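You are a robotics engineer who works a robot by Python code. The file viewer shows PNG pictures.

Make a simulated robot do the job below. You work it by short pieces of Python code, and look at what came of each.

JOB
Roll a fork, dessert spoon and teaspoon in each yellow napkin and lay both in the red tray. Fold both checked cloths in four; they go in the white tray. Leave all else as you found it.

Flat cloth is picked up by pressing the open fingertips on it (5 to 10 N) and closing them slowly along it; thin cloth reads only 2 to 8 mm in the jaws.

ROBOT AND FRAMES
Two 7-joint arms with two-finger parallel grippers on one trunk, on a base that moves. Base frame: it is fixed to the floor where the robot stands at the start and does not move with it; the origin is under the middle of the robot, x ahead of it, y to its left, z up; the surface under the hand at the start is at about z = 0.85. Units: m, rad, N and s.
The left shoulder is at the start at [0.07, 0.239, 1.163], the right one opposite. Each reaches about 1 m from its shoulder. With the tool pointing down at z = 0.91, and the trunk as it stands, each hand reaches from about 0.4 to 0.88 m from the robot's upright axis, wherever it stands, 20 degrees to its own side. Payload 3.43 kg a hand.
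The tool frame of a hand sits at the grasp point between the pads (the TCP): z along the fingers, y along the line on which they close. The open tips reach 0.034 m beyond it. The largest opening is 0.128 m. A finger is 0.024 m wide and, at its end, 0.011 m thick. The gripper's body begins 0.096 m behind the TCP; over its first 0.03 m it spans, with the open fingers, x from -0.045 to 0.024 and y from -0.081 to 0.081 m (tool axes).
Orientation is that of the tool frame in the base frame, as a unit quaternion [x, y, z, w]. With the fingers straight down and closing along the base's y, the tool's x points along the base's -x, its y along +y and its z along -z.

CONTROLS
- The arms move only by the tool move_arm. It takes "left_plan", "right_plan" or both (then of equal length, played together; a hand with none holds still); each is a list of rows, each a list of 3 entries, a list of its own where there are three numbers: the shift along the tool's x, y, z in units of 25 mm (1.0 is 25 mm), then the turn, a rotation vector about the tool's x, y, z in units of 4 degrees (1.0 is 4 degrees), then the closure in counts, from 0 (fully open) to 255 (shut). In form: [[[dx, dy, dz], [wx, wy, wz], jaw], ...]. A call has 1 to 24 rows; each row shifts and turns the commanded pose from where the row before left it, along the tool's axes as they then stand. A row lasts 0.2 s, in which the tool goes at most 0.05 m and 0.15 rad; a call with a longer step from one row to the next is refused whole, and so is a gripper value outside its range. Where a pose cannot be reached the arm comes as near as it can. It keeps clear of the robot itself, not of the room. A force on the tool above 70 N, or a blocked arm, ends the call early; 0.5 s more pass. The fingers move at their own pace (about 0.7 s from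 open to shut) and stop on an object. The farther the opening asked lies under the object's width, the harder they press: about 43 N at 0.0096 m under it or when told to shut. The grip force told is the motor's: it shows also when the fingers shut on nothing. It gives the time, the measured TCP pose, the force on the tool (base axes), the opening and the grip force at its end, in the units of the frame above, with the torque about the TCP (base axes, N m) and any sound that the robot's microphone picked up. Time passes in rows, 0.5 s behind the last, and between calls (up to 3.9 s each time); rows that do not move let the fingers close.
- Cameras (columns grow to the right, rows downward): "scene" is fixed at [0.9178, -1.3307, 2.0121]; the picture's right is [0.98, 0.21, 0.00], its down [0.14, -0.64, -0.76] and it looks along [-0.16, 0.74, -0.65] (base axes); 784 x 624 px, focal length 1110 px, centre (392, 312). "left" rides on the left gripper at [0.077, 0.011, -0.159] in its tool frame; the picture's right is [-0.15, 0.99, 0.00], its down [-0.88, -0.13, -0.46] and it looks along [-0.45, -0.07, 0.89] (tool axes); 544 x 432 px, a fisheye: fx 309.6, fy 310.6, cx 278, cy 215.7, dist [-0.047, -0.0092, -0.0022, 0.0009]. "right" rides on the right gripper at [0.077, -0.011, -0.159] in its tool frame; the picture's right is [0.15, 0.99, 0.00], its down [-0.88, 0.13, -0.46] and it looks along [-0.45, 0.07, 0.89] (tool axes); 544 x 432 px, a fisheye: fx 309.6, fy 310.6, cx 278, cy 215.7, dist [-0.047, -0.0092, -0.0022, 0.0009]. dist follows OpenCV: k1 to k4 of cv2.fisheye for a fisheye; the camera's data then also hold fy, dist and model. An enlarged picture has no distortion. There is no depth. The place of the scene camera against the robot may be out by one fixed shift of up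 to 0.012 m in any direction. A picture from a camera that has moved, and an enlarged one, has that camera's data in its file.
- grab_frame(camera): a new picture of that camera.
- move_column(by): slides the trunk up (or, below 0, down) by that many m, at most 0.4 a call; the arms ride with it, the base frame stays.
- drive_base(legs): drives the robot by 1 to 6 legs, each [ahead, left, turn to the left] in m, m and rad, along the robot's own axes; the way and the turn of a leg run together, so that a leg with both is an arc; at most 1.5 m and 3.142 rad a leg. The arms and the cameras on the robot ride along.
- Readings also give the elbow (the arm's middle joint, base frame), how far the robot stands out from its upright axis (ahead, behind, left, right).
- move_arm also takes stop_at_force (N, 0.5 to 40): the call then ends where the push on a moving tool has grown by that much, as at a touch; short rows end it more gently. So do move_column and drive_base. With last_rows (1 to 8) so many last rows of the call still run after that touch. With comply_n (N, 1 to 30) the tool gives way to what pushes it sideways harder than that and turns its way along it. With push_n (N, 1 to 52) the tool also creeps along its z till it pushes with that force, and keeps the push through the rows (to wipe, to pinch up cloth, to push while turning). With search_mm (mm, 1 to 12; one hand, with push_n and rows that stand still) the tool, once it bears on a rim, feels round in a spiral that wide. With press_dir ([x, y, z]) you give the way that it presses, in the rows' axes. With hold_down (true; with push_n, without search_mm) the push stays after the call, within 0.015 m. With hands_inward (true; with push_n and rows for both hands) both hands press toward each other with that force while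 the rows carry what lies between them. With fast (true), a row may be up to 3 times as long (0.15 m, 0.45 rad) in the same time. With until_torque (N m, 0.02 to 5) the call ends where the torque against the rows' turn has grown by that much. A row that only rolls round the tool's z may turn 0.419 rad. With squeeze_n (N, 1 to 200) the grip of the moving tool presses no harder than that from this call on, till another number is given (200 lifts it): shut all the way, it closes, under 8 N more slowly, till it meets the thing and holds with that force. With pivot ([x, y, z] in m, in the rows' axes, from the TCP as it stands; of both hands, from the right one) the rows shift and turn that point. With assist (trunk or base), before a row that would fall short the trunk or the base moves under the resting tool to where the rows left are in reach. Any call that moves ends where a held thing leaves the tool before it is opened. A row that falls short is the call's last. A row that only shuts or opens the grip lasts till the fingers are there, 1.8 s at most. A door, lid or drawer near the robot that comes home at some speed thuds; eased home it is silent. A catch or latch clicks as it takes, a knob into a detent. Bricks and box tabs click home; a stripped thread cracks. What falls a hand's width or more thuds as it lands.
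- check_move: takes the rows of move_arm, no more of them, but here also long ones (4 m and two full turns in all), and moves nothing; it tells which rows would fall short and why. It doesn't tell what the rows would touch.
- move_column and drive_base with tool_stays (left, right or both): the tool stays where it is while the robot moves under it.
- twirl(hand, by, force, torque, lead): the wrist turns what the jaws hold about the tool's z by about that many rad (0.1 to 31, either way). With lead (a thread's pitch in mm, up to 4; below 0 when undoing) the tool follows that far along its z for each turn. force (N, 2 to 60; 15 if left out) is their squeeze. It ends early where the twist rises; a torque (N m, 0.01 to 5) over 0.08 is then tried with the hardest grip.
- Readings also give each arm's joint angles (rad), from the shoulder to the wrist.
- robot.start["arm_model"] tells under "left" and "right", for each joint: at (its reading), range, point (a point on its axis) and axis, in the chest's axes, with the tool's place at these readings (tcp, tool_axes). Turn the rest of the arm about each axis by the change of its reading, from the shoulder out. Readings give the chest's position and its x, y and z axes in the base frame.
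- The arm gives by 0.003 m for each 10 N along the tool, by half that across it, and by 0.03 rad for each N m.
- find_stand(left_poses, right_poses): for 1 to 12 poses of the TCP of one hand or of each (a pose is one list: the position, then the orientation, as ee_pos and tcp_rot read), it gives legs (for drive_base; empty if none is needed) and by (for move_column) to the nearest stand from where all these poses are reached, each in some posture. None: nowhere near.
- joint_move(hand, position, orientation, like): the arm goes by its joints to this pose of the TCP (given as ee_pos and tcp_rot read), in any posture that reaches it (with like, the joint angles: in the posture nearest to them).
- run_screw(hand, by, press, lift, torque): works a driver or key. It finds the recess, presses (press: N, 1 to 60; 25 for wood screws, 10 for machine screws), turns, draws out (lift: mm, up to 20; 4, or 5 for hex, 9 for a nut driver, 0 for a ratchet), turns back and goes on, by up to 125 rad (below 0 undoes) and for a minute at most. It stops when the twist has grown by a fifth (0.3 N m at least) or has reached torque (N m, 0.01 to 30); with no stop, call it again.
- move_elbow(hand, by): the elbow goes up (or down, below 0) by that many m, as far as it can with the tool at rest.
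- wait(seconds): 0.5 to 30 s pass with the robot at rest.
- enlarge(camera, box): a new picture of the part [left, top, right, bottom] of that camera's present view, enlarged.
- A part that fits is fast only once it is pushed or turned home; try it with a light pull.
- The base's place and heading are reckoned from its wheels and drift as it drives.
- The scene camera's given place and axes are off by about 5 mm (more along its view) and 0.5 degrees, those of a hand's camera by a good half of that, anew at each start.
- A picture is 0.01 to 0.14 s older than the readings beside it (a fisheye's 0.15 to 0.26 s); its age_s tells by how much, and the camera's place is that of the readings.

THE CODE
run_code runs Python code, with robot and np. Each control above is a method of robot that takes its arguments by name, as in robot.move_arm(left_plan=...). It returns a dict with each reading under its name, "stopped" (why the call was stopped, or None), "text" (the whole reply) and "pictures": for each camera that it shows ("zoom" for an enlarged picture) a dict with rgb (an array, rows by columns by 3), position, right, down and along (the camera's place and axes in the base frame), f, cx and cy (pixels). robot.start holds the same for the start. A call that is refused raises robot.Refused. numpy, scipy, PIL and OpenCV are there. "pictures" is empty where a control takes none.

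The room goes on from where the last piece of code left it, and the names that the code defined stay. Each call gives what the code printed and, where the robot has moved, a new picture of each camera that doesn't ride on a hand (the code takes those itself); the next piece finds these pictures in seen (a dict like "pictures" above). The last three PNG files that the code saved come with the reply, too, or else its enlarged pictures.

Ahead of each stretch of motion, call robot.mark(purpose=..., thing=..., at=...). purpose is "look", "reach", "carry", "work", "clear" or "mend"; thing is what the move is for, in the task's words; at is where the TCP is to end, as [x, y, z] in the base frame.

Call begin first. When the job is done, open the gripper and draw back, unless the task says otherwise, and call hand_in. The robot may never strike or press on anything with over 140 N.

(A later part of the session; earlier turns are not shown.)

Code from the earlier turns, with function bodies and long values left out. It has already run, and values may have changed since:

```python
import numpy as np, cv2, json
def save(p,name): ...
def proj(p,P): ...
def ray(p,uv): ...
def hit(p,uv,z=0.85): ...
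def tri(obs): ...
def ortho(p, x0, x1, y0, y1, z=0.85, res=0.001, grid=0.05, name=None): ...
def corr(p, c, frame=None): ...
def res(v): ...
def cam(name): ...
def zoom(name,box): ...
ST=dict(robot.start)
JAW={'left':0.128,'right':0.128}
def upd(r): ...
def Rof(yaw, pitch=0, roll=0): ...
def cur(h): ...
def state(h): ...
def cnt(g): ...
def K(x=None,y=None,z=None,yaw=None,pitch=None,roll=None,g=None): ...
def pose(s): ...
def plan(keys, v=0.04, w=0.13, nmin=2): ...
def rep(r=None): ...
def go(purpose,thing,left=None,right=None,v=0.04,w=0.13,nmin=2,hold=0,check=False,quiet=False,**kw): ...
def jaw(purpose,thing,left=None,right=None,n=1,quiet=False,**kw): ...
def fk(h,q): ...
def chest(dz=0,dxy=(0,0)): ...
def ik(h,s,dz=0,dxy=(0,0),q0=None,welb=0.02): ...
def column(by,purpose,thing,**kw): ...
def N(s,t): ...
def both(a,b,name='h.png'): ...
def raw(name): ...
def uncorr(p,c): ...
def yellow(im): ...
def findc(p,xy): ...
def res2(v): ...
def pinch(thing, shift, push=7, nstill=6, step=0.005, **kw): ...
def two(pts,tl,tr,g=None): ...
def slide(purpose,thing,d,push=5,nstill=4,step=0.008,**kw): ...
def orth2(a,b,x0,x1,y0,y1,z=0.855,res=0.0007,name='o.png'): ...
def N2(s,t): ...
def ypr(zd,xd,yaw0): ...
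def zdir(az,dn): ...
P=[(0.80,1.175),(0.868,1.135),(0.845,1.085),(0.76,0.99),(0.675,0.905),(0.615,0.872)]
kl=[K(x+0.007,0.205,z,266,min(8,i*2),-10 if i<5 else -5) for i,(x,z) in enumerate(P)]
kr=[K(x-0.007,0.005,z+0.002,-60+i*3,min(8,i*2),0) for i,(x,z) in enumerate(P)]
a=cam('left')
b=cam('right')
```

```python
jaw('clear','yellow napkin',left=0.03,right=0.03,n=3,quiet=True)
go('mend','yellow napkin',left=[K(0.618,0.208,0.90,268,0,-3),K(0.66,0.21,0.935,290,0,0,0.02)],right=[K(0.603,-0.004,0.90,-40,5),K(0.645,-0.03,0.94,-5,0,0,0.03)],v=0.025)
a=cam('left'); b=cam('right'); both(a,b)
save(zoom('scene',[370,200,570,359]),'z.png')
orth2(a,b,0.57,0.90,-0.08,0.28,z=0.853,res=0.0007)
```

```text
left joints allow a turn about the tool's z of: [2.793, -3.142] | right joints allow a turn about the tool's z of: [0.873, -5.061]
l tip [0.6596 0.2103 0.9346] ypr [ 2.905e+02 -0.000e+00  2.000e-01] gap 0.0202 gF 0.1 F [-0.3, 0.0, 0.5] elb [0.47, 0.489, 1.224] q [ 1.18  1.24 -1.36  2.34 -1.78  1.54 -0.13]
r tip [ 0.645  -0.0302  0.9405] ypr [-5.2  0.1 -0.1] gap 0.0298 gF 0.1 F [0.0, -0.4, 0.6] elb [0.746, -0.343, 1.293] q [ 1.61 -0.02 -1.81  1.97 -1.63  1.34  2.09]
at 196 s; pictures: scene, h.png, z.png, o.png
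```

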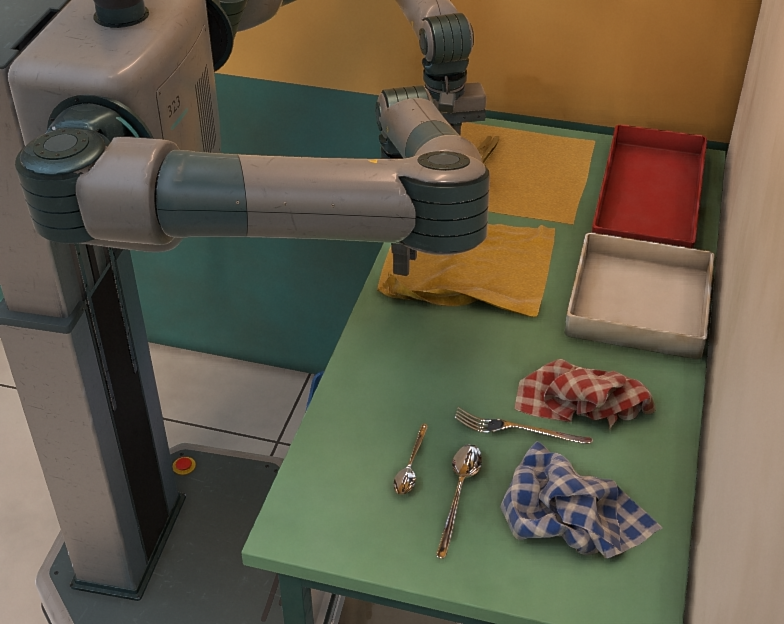

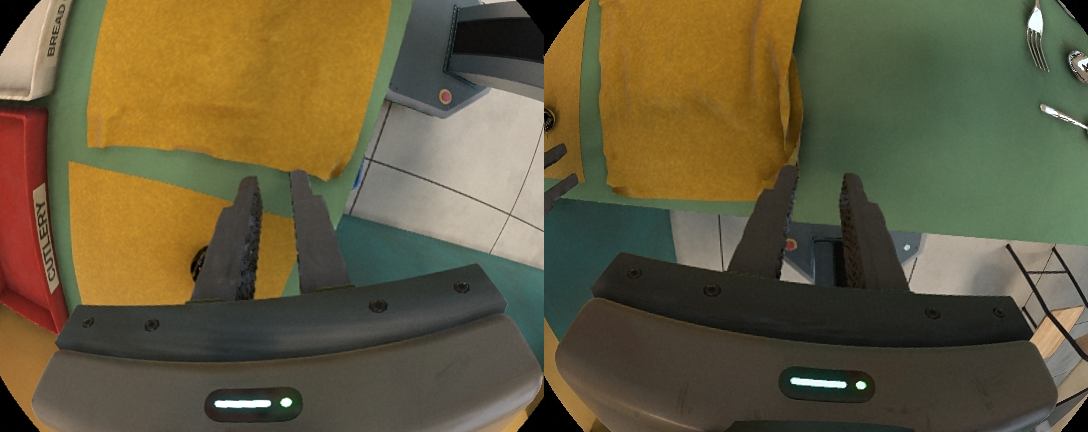

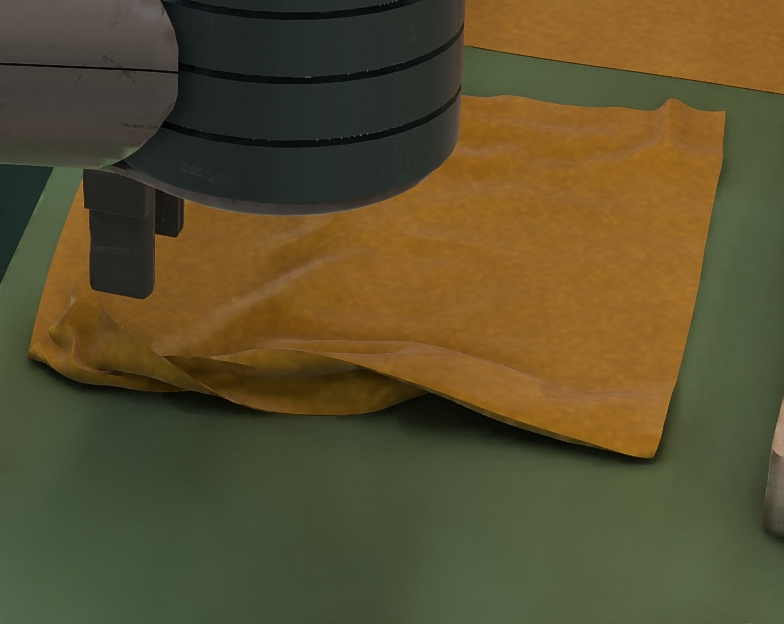

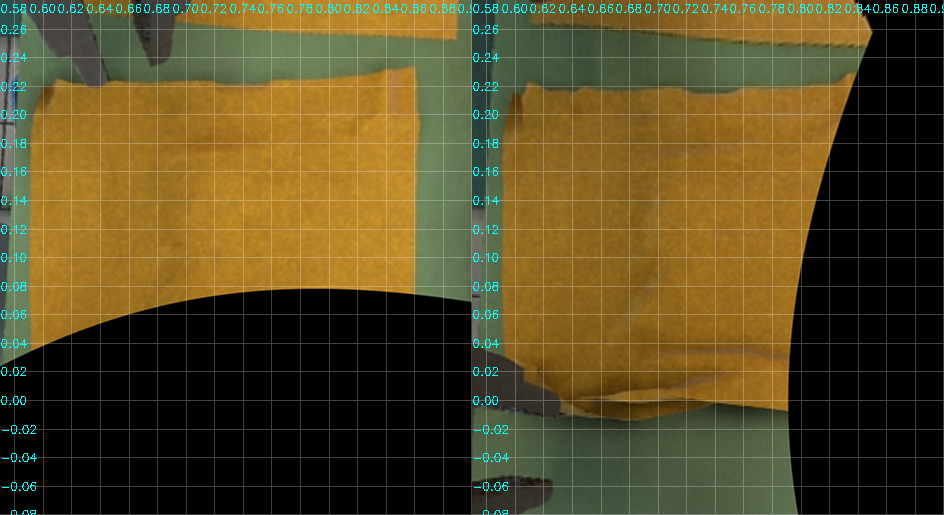

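```python
kl=[K(0.69,0.195,0.90,275,0,0,0.10),K(0.695,0.19,0.859,268,0,0,0.11)]
kr=[K(0.62,-0.01,0.925,-5,0,0,0.044),K(0.598,0.008,0.905,-5,0,0,0.044)]
go('mend','yellow napkin',left=kl,right=kr,check=True)
go('mend','yellow napkin',left=kl,right=kr,v=0.025)
b=cam('right'); zr_=zoom('right',[210,80,350,220]); save(zr_,'zr.png')
zs=zoom('scene',[360,240,490,344]); save(zs,'z.png')
```

```text
5 rows; every row is in reach
left joints allow a turn about the tool's z of: [2.443, -3.665] | right joints allow a turn about the tool's z of: [1.047, -5.061]
l tip [0.6953 0.1894 0.859 ] ypr [ 2.676e+02 -2.000e-01  1.000e-01] gap 0.1091 gF 0.2 F [0.0, 0.0, 0.8] elb [0.509, 0.465, 1.1881] q [ 1.12  1.11 -1.47  2.19 -1.92  1.44 -0.53]
r tip [0.5976 0.0082 0.9048] ypr [-4.8  0.   0.1] gap 0.0438 gF 0.2 F [0.7, -0.1, 0.8] elb [0.736, -0.289, 1.262] q [ 1.54 -0.14 -1.85  1.95 -1.7   1.33  2.21]
at 197 s; pictures: scene, zr.png, z.png
```

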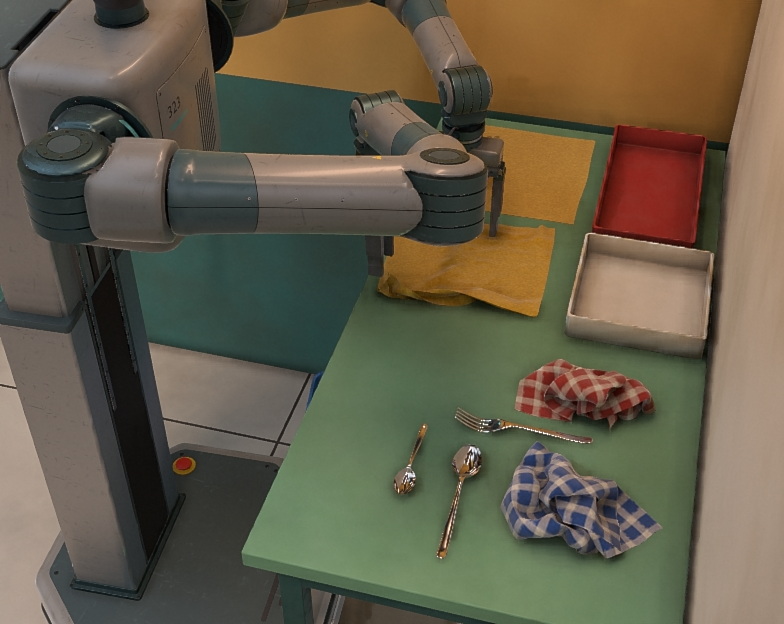

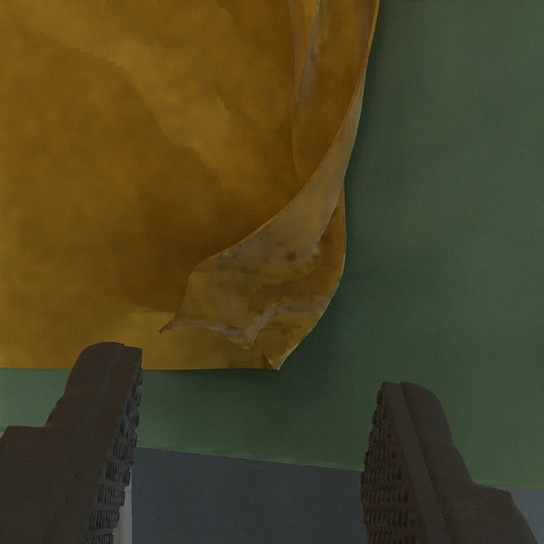

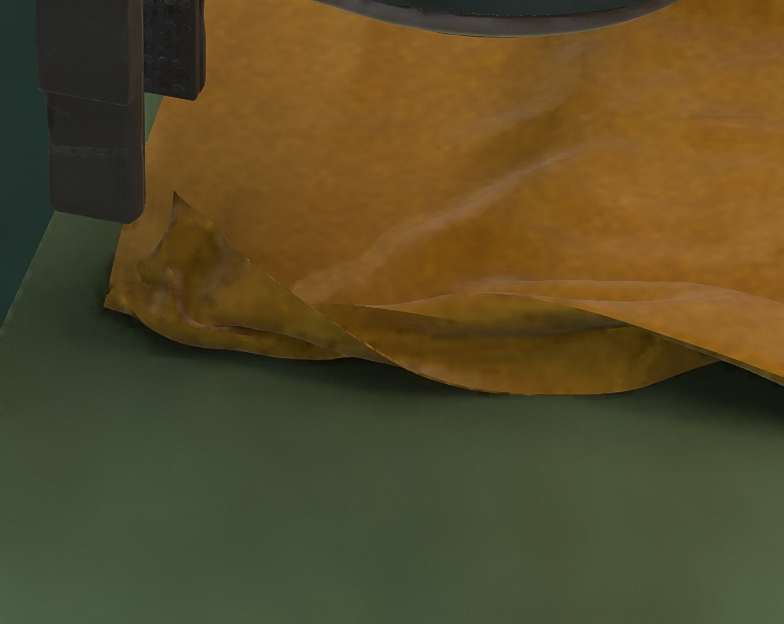

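```python
X,e=tri([(zr_,(160,332)),(zs,(174,191))]); print(np.round(X,4),np.round(e,4))
print(np.round(tri([(zr_,(247,348)),(zs,(140,262))])[0],4), np.round(tri([(zr_,(279,369)),(zs,(104,308))])[0],4),np.round(tri([(zr_,(196,262)),(zs,(213,235))])[0],4))
def holddown(h,thing,purpose,push=5):
    robot.mark(purpose=purpose,thing=thing,at=[float(x) for x in cur(h)[0]-[0,0,0.007]])
    r=upd(robot.move_arm(**{h+'_plan':[[[0,0,0],[0,0,0],round(cnt(JAW[h]))]]*6},push_n=push,hold_down=True)); rep(r)
holddown('left','yellow napkin','mend')
```

```text
[0.6075 0.028  0.8749] [0.0015 0.0015]
[0.6018 0.0094 0.8642] [0.5935 0.0015 0.8531] [0.6201 0.0213 0.8666]
left joints allow a turn about the tool's z of: [2.443, -3.665]
l tip [0.6949 0.1893 0.8518] ypr [ 2.677e+02 -2.000e-01  1.000e-01] gap 0.1091 gF 0.0 F [-0.2, 0.1, 0.7] elb [0.508, 0.464, 1.184] q [ 1.1   1.11 -1.48  2.18 -1.93  1.43 -0.53]
r tip [0.5977 0.0082 0.9047] ypr [-4.8  0.   0.1] gap 0.0438 gF 0.0 F [0.7, -0.1, 1.0] elb [0.737, -0.289, 1.262] q [ 1.54 -0.14 -1.85  1.95 -1.7   1.33  2.21]
at 199 s; pictures: scene
```

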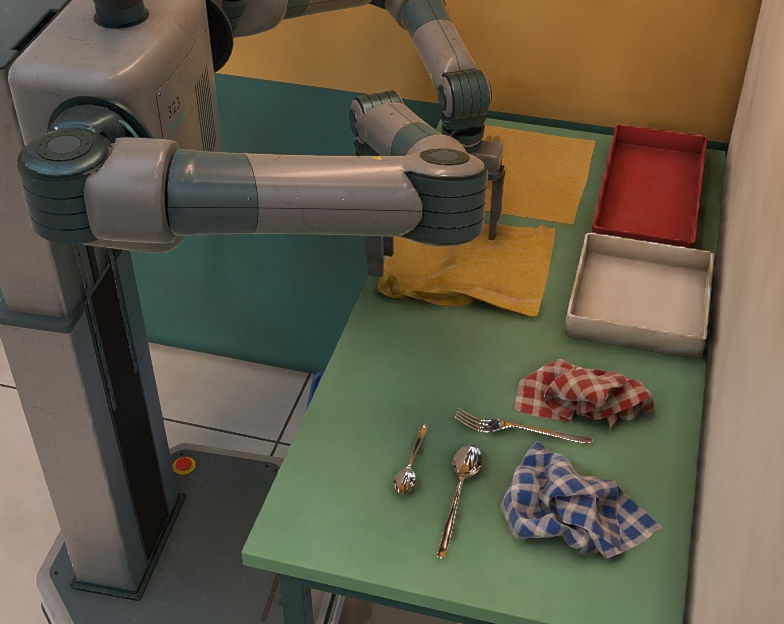

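```python
go('mend','yellow napkin',right=[K(0.610,0.017,0.89,-5,0,0,0.042),K(0.611,0.017,0.862)],v=0.015,quiet=True)
jaw('mend','yellow napkin',right=0.0,quiet=True)
go('mend','yellow napkin',right=[K(0.611,0.0,0.885,-5,0,8),K(0.605,-0.03,0.878,-5,0,20),K(0.602,-0.044,0.864,-5,0,25)],v=0.012,w=0.1)
b=cam('right'); save(b,'r.png'); save(zoom('scene',[360,220,560,379]),'z.png')
```

```text
right joints allow a turn about the tool's z of: [1.745, -6.283]
l tip [0.6949 0.1895 0.851 ] ypr [267.7  -0.    0. ] gap 0.1091 gF 0.0 F [-0.8, -0.7, 5.8] elb [0.507, 0.465, 1.185] q [ 1.1   1.11 -1.48  2.18 -1.94  1.42 -0.54]
r tip [ 0.6021 -0.0447  0.8638] ypr [-4.9  0.  25.1] gap 0.0013 gF 42.7 F [0.0, 0.1, 1.1] elb [0.729, -0.464, 1.182] q [ 1.36  0.26 -1.92  2.25 -2.24  1.02  2.24]
at 204 s; pictures: scene, r.png, z.png
```

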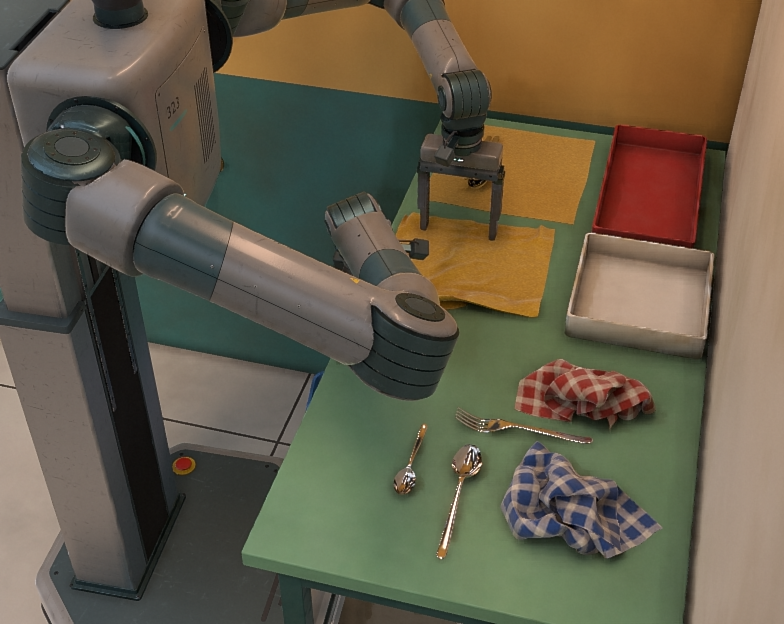

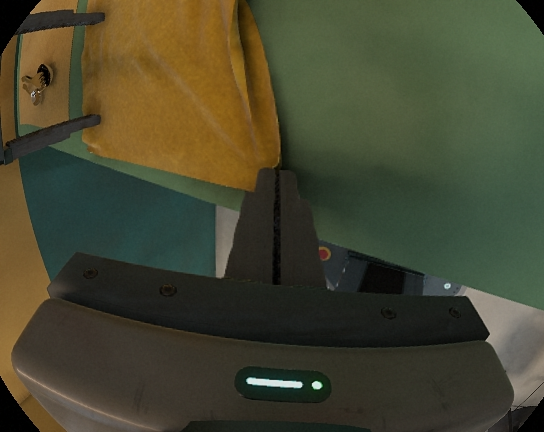

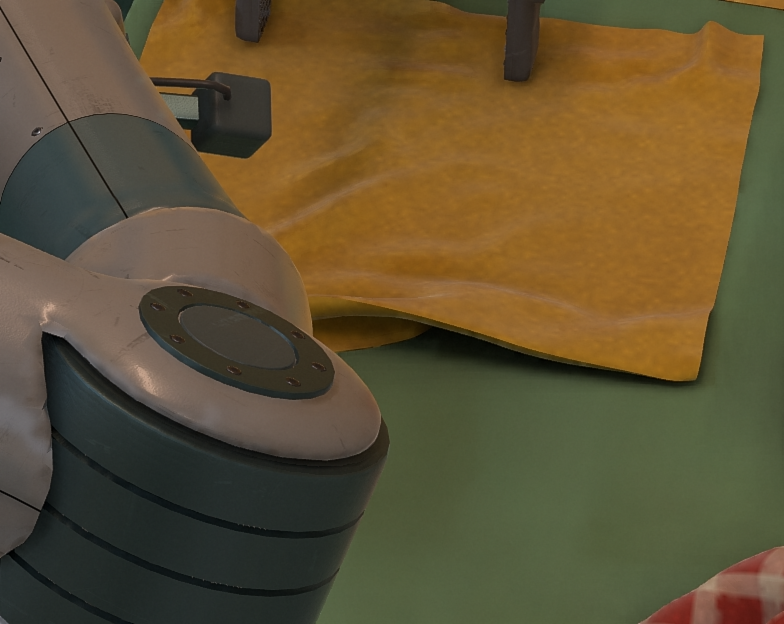

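```python
jaw('clear','yellow napkin',right=0.02,n=2,quiet=True)
go('mend','yellow napkin',right=[K(0.604,-0.06,0.885,-5,0,22),K(0.72,-0.04,0.905,-5,0,15,0.03)],v=0.03)
b=cam('right'); save(b,'r.png'); save(zoom('scene',[360,220,560,379]),'z.png')
ortho(b,0.57,0.90,-0.1,0.1,z=0.853,res=0.0005,grid=0.02,name='o.png')
```

```text
right joints allow a turn about the tool's z of: [1.222, -4.887]
l tip [0.695  0.1896 0.851 ] ypr [2.677e+02 0.000e+00 2.000e-01] gap 0.1091 gF 0.1 F [0.6, 0.0, 5.9] elb [0.507, 0.465, 1.184] q [ 1.1   1.11 -1.47  2.18 -1.94  1.42 -0.53]
r tip [ 0.7208 -0.0394  0.905 ] ypr [-5.  -0.  15.3] gap 0.0302 gF 0.0 F [-0.6, -0.4, 0.6] elb [0.745, -0.434, 1.268] q [ 1.56  0.2  -1.88  1.92 -1.75  1.02  1.87]
at 206 s; pictures: scene, r.png, z.png, o.png
```

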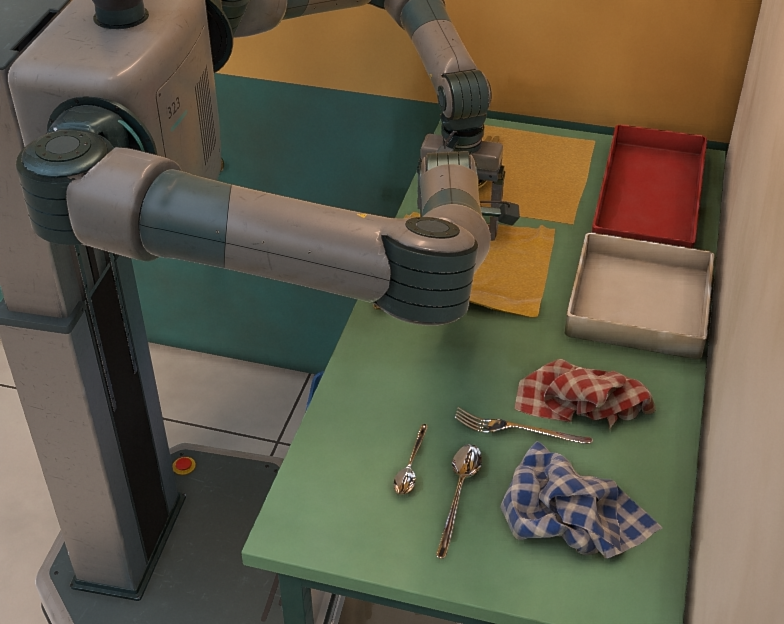

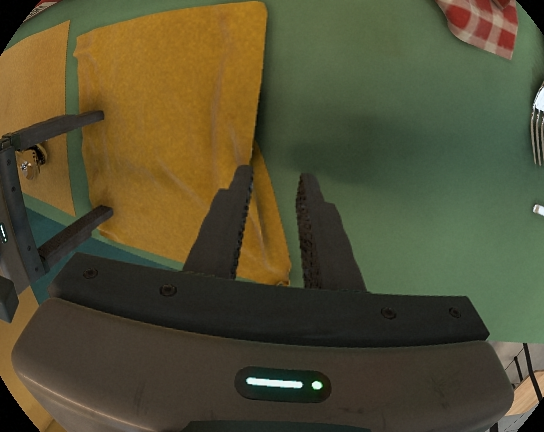

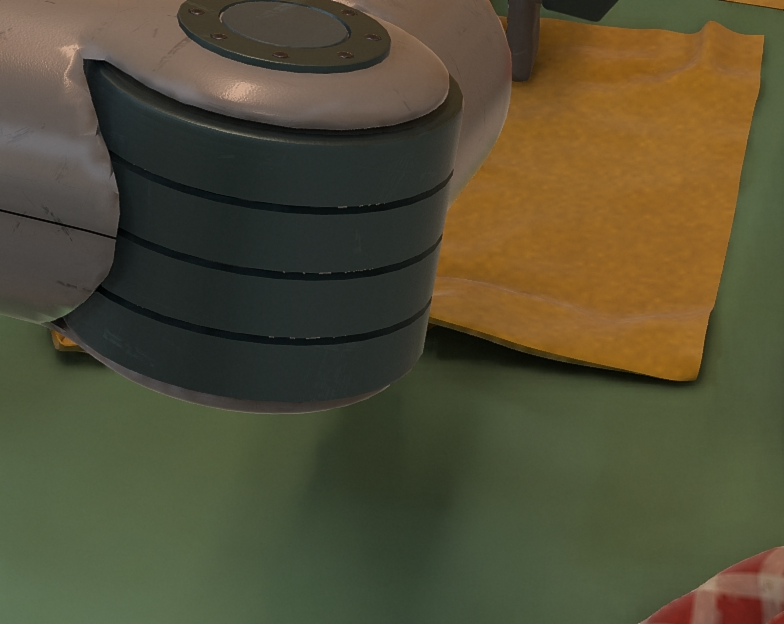

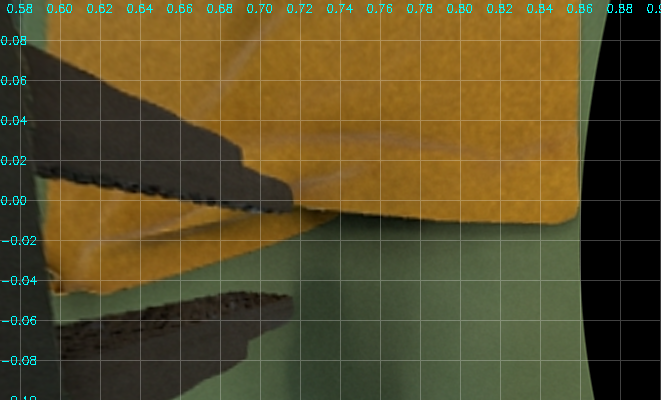

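```python
go('mend','yellow napkin',right=[K(0.715,-0.026,0.875,12,0,0,0.0),K(0.714,-0.0215,0.856,15,0,0)],v=0.02,quiet=True)
slide('mend','yellow napkin',{'right':(0.004,-0.034)},push=5,step=0.006,nstill=6)
b=cam('right'); save(b,'r.png'); save(zoom('scene',[400,220,600,379]),'z.png')
ortho(b,0.57,0.90,-0.1,0.1,z=0.853,res=0.0005,grid=0.02,name='o.png')
```

```text
right joints allow a turn about the tool's z of: [1.571, -4.538]
l tip [0.6951 0.1895 0.851 ] ypr [2.677e+02 0.000e+00 2.000e-01] gap 0.1091 gF 0.1 F [-0.4, 0.4, 6.0] elb [0.507, 0.464, 1.184] q [ 1.1   1.11 -1.47  2.18 -1.94  1.43 -0.53]
r tip [ 0.718  -0.0542  0.8511] ypr [15.1 -0.   0.1] gap 0.0 gF 33.5 F [0.7, 1.4, 4.1] elb [0.747, -0.364, 1.259] q [ 1.55  0.03 -1.99  1.77 -1.69  1.16  1.52]
at 211 s; pictures: scene, r.png, z.png, o.png
```

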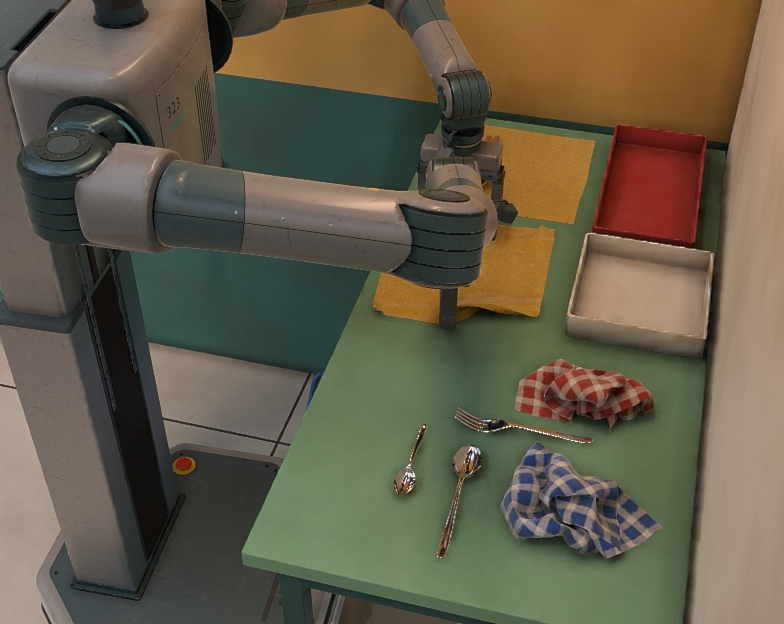

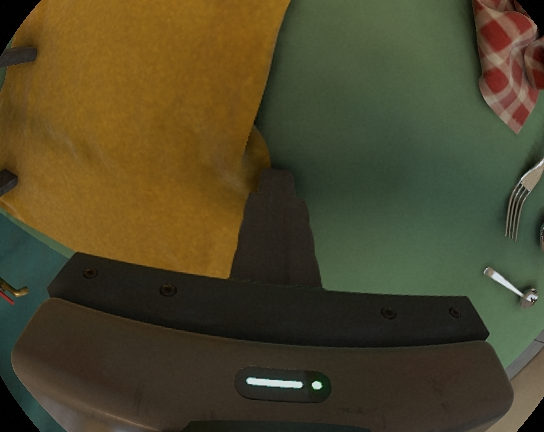

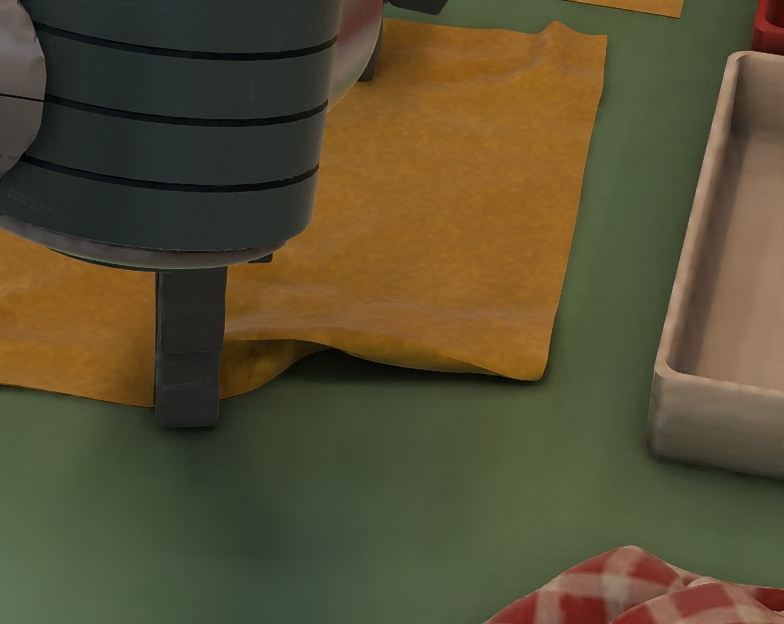

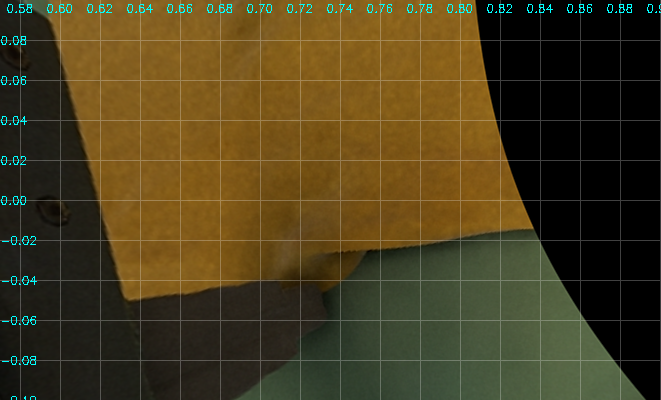

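```python
kl=[K(0.695,0.193,0.885,268,0,0,0.10),K(0.70,0.28,0.94,300,0,0,0.06),K(0.70,0.34,0.95,330,0,0,0.03)]
kr=[K(0.72,-0.062,0.885,8,0,0,0.005),K(0.78,-0.33,0.93,-70,0,0,0.034),K(0.7945,-0.398,0.89,-93,0,0,0.034)]
go('reach','dessert spoon',left=kl,right=kr,check=True)
go('reach','dessert spoon',left=kl,right=kr)
b=cam('right'); save(b,'r.png')
ortho(b,0.70,0.88,-0.52,-0.28,z=0.864,res=0.0004,grid=0.02,name='o.png')
```

```text
17 rows; every row is in reach
left joints allow a turn about the tool's z of: [2.967, -2.793] | right joints allow a turn about the tool's z of: [0.175, -5.76]
l tip [0.6996 0.3409 0.9485] ypr [ 3.301e+02  1.000e-01 -0.000e+00] gap 0.03 gF 0.1 F [0.1, 0.0, 0.4] elb [0.406, 0.512, 1.254] q [ 1.16  1.41 -1.3   2.05 -1.69  1.48  0.11]
r tip [ 0.7945 -0.399   0.8897] ypr [-92.9  -0.   -0.2] gap 0.0329 gF 0.1 F [0.4, 0.2, 0.4] elb [0.639, -0.671, 1.296] q [ 1.65  0.8  -2.04  1.95 -1.68  1.17  2.79]
at 215 s; pictures: scene, r.png, o.png
```

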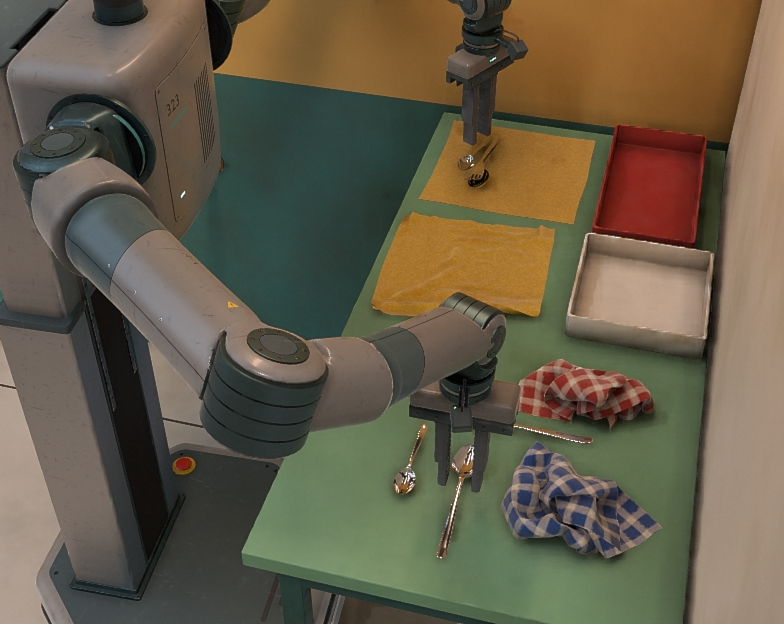

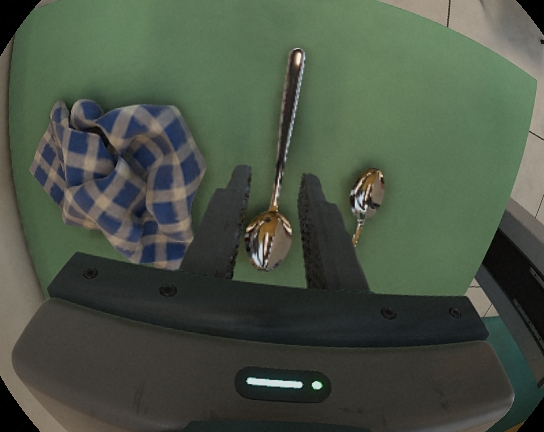

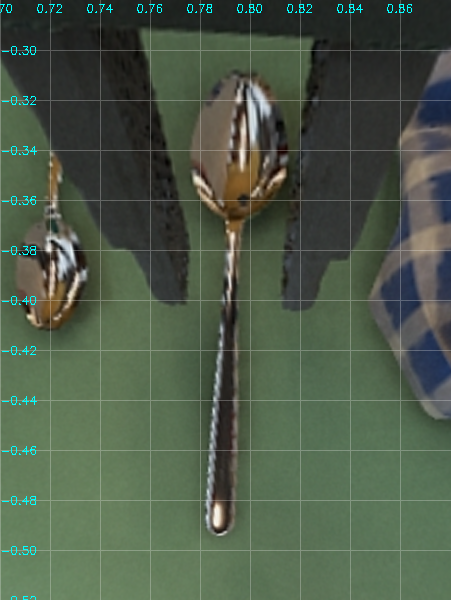

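```python
go('reach','dessert spoon',right=[K(0.7925,-0.40,0.855,-93,0,0,0.03)],v=0.025,quiet=True)
jaw('reach','dessert spoon',right=0.0,squeeze_n=200)
if ST['right_finger_gap']>0.003:
    go('carry','dessert spoon',right=[K(0.79,-0.39,0.90,-88),K(0.73,-0.16,0.94,5),K(0.683,0.07,0.895,86),K(0.68,0.089,0.8585,90)],w=0.145,v=0.04)
b=cam('right'); save(b,'r.png')
```

```text
right joints allow a turn about the tool's z of: [0.175, -5.76]
l tip [0.6996 0.3402 0.9485] ypr [ 3.3e+02  1.0e-01 -0.0e+00] gap 0.03 gF 0.0 F [0.0, 0.2, 0.3] elb [0.406, 0.512, 1.249] q [ 1.17  1.41 -1.29  2.06 -1.68  1.49  0.11]
r tip [ 0.7921 -0.3999  0.8547] ypr [-92.8   0.3  -0.2] gap 0.0059 gF 43.2 F [-0.2, -0.2, 0.9] elb [0.641, -0.669, 1.272] q [ 1.59  0.8  -2.05  1.94 -1.74  1.14  2.8 ]
right joints allow a turn about the tool's z of: [2.793, -3.142]
l tip [0.6998 0.3399 0.9486] ypr [ 3.3e+02  1.0e-01 -0.0e+00] gap 0.03 gF 0.0 F [0.0, 0.3, 0.1] elb [0.407, 0.512, 1.248] q [ 1.17  1.4  -1.29  2.06 -1.68  1.5   0.12]
r tip [0.6833 0.0894 0.8596] ypr [89.5  0.2  0.3] gap 0.0059 gF 43.0 F [0.4, -0.3, 0.6] elb [0.718, -0.232, 1.244] q [ 1.51 -0.28 -1.92  1.49 -1.61  1.23  0.24]
at 222 s; pictures: scene, r.png
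```

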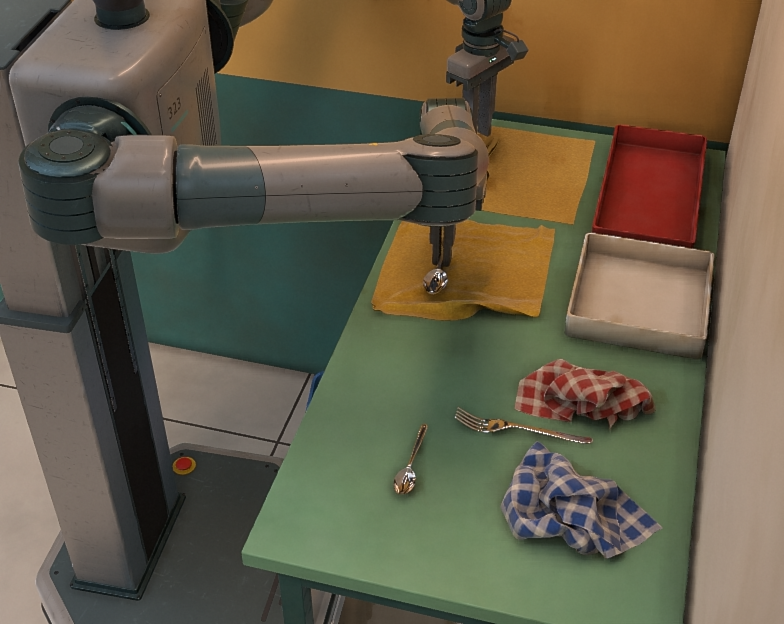

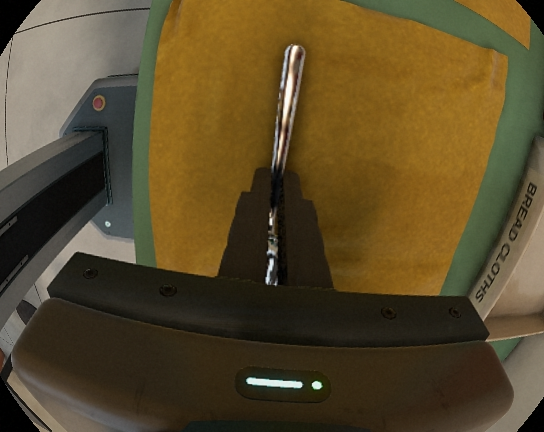

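```python
jaw('clear','dessert spoon',right=0.02,n=2,quiet=True)
go('reach','fork',right=[K(0.685,0.08,0.895,88,0,0,0.022),K(0.84,-0.21,0.94,12),K(0.866,-0.259,0.89,0)],w=0.14)
b=cam('right'); save(b,'r.png')
ortho(b,0.76,0.98,-0.33,-0.19,z=0.86,res=0.0003,grid=0.02,name='o.png')
```

```text
right joints allow a turn about the tool's z of: [1.745, -4.189]
l tip [0.6995 0.3406 0.9482] ypr [ 3.3e+02  1.0e-01 -0.0e+00] gap 0.03 gF 0.0 F [-0.1, 0.0, 0.2] elb [0.406, 0.512, 1.251] q [ 1.19  1.41 -1.31  2.06 -1.68  1.49  0.11]
r tip [ 0.8648 -0.2603  0.8886] ypr [-0.2  0.   0.5] gap 0.0228 gF 0.0 F [0.4, -0.7, 0.9] elb [0.718, -0.544, 1.287] q [ 1.62  0.46 -1.97  1.66 -1.56  1.18  1.21]
at 227 s; pictures: scene, r.png, o.png
```

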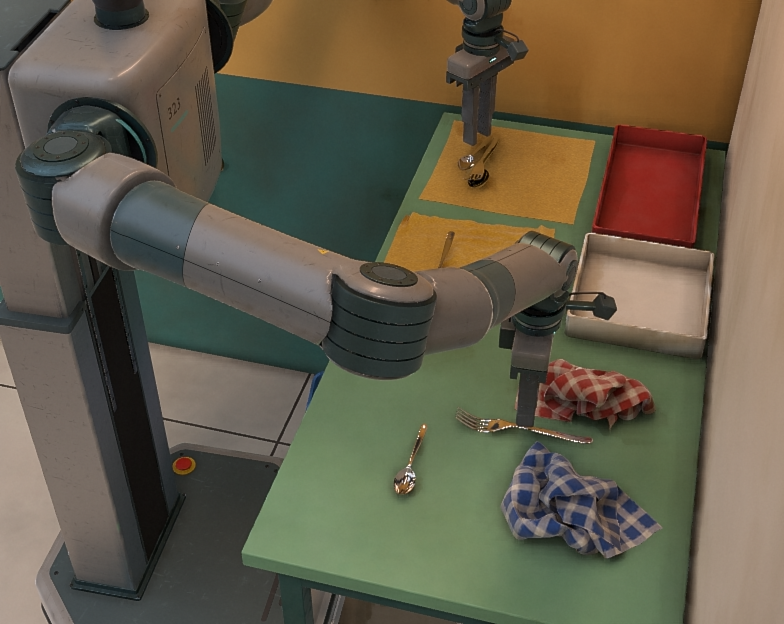

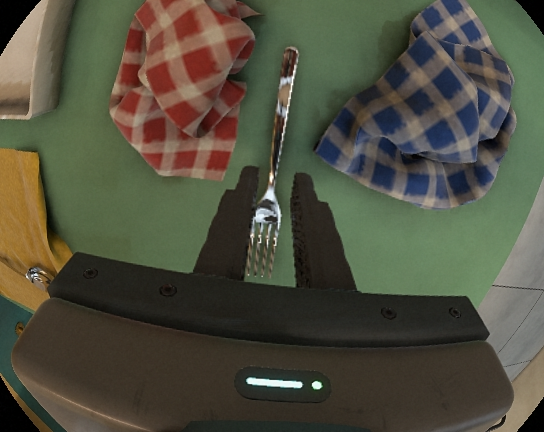

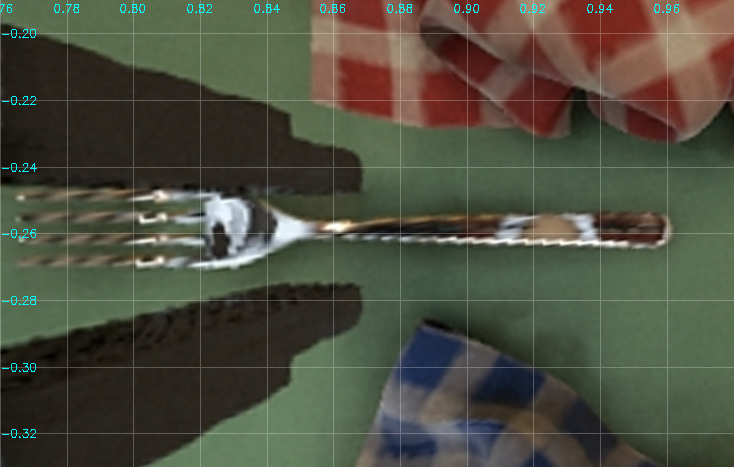

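```python
go('reach','fork',right=[K(0.871,-0.2587,0.8545,0,0,0,0.022)],v=0.02,quiet=True)
jaw('reach','fork',right=0.0)
if ST['right_finger_gap']>0.003:
    go('carry','fork',right=[K(0.862,-0.255,0.91,2),K(0.76,-0.08,0.945,50),K(0.688,0.085,0.91,87),K(0.6835,0.10,0.885,89.5)],w=0.14,v=0.04)
b=cam('right'); save(b,'r.png'); save(zoom('scene',[385,215,515,319]),'z.png')
```

```text
right joints allow a turn about the tool's z of: [1.745, -4.189]
l tip [0.6996 0.3406 0.9483] ypr [ 3.301e+02  1.000e-01 -0.000e+00] gap 0.03 gF 0.0 F [-0.3, 0.1, 0.2] elb [0.406, 0.512, 1.251] q [ 1.19  1.41 -1.31  2.06 -1.68  1.49  0.11]
r tip [ 0.871  -0.2588  0.8546] ypr [-0.1 -0.  -0.2] gap 0.0066 gF 43.0 F [0.1, -0.5, 0.4] elb [0.722, -0.532, 1.265] q [ 1.56  0.43 -1.99  1.6  -1.6   1.15  1.19]
right joints allow a turn about the tool's z of: [2.793, -3.142]
l tip [0.6998 0.34   0.9485] ypr [ 3.3e+02  1.0e-01 -0.0e+00] gap 0.03 gF 0.1 F [-0.3, 0.0, 0.5] elb [0.407, 0.512, 1.248] q [ 1.19  1.41 -1.31  2.06 -1.68  1.5   0.12]
r tip [0.6831 0.1    0.8847] ypr [89.6 -0.2  0.1] gap 0.0064 gF 42.7 F [0.3, -0.2, 0.5] elb [0.716, -0.225, 1.257] q [ 1.54 -0.3  -1.88  1.47 -1.57  1.26  0.22]
at 232 s; pictures: scene, r.png, z.png
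```

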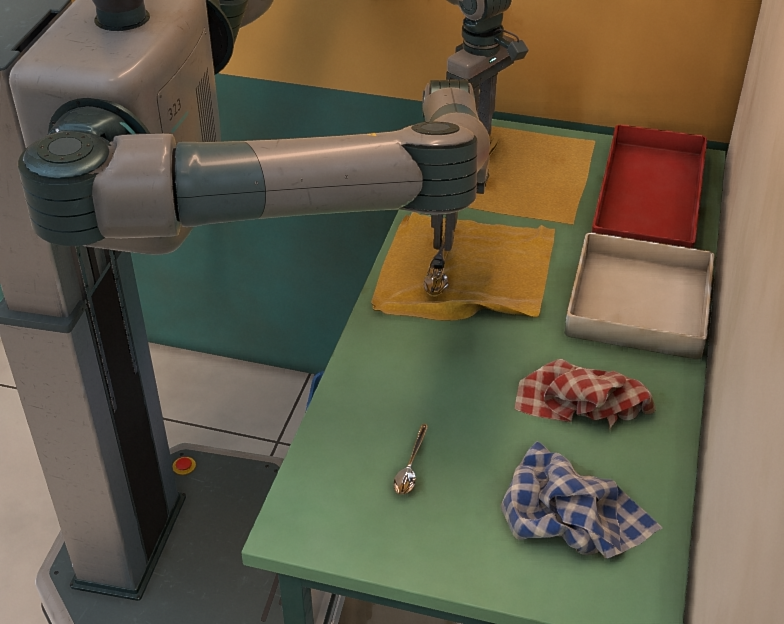

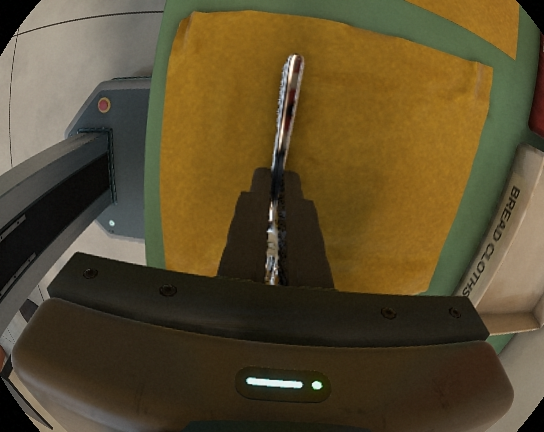

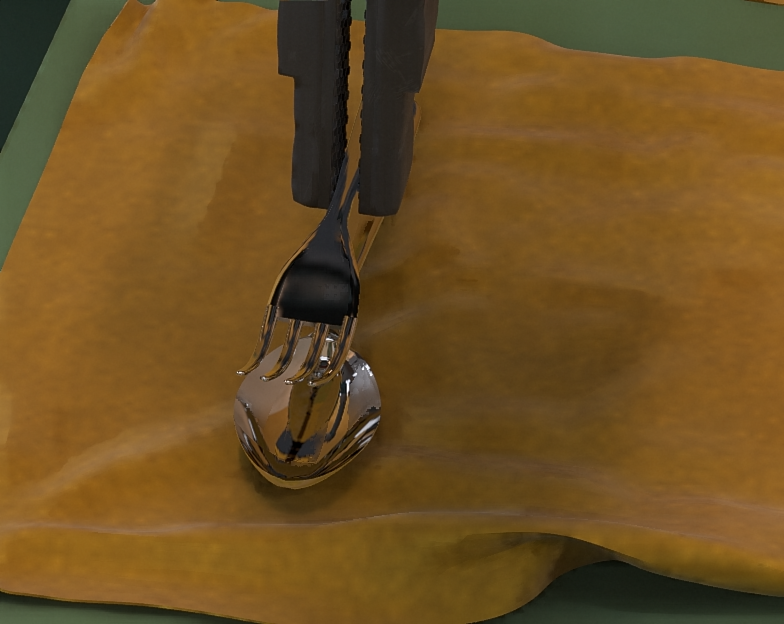

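```python
go('carry','fork',right=[K(0.6837,0.099,0.866,89.5,0,0)],v=0.006,stop_at_force=3,quiet=True)
jaw('clear','fork',right=0.018,n=3,quiet=True)
go('reach','teaspoon',right=[K(0.684,0.095,0.90,89,0,0,0.024),K(0.70,-0.1,0.93),K(0.7215,-0.32,0.905,87,g=0.03),K(0.7225,-0.341,0.88,87)])
b=cam('right'); ortho(b,0.66,0.80,-0.43,-0.26,z=0.859,res=0.0003,grid=0.02,name='o.png'); save(zoom('scene',[385,215,515,319]),'z.png')
```

```text
right joints allow a turn about the tool's z of: [3.142, -2.967]
l tip [0.6995 0.3406 0.9483] ypr [ 3.3e+02  1.0e-01 -0.0e+00] gap 0.03 gF 0.0 F [-0.1, 0.3, 0.0] elb [0.406, 0.512, 1.25] q [ 1.18  1.41 -1.3   2.06 -1.68  1.49  0.11]
r tip [ 0.7218 -0.3414  0.8806] ypr [87.1  0.1 -0.2] gap 0.0302 gF 0.0 F [0.8, 0.5, 0.0] elb [0.661, -0.643, 1.295] q [ 1.66  0.72 -2.09  2.17 -1.79  1.15 -0.03]
at 238 s; pictures: scene, o.png, z.png
```

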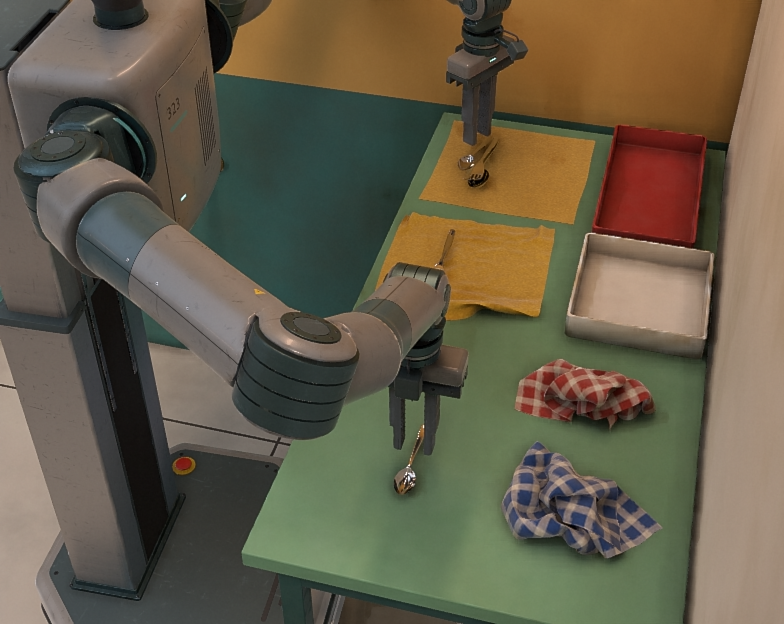

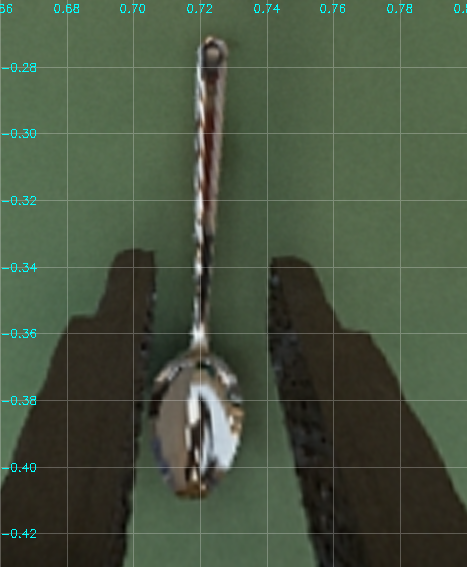

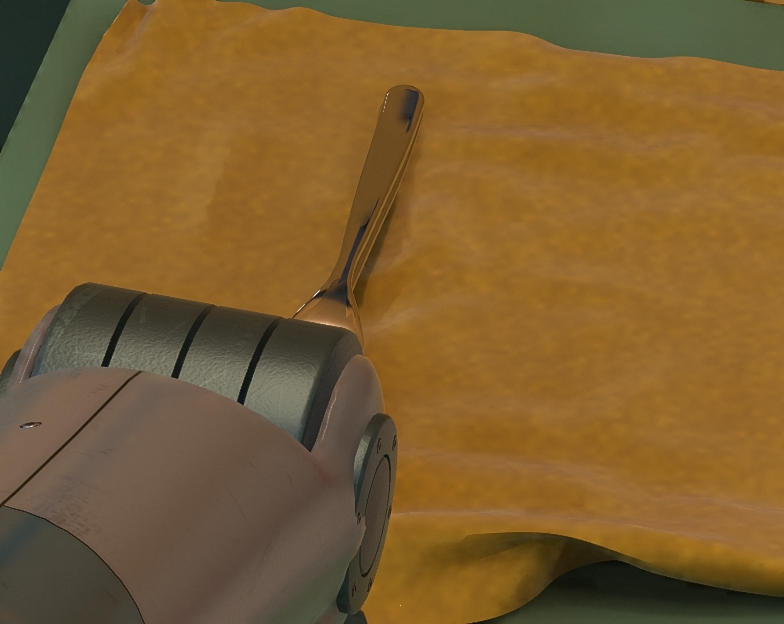

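```python
go('reach','teaspoon',right=[K(0.7212,-0.335,0.8537,88,0,0,0.026)],v=0.02,quiet=True)
jaw('reach','teaspoon',right=0.0,squeeze_n=22)
kr=[K(0.72,-0.325,0.89,88),K(0.675,0.06,0.925,89),K(0.664,0.125,0.888,89.5),K(0.664,0.127,0.8585,89.5)]
go('carry','teaspoon',right=kr,check=True)
if ST['right_finger_gap']>0.001: go('carry','teaspoon',right=kr,v=0.035)
b=cam('right'); save(b,'r.png'); save(zoom('scene',[385,215,515,319]),'z.png')
```

```text
right joints allow a turn about the tool's z of: [3.142, -2.967]
l tip [0.6996 0.3405 0.9483] ypr [ 3.3e+02  1.0e-01 -0.0e+00] gap 0.03 gF 0.0 F [-0.3, 0.0, 0.1] elb [0.406, 0.512, 1.25] q [ 1.18  1.41 -1.3   2.06 -1.68  1.49  0.11]
r tip [ 0.7217 -0.335   0.854 ] ypr [87.7  0.1  0.2] gap 0.0056 gF 26.4 F [0.8, 0.1, 0.0] elb [0.667, -0.636, 1.276] q [ 1.6   0.7  -2.1   2.14 -1.84  1.13 -0.02]
15 rows; every row is in reach
right joints allow a turn about the tool's z of: [2.793, -3.142]
l tip [0.6998 0.3401 0.9485] ypr [ 3.3e+02  1.0e-01 -0.0e+00] gap 0.03 gF 0.1 F [-0.1, 0.2, 0.0] elb [0.407, 0.512, 1.249] q [ 1.18  1.4  -1.3   2.06 -1.68  1.5   0.12]
r tip [0.6634 0.1277 0.858 ] ypr [89.7  0.2  0.3] gap 0.0057 gF 21.5 F [1.3, 0.2, 0.3] elb [0.701, -0.195, 1.237] q [ 1.49 -0.38 -1.91  1.4  -1.6   1.25  0.24]
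at 244 s; pictures: scene, r.png, z.png
```

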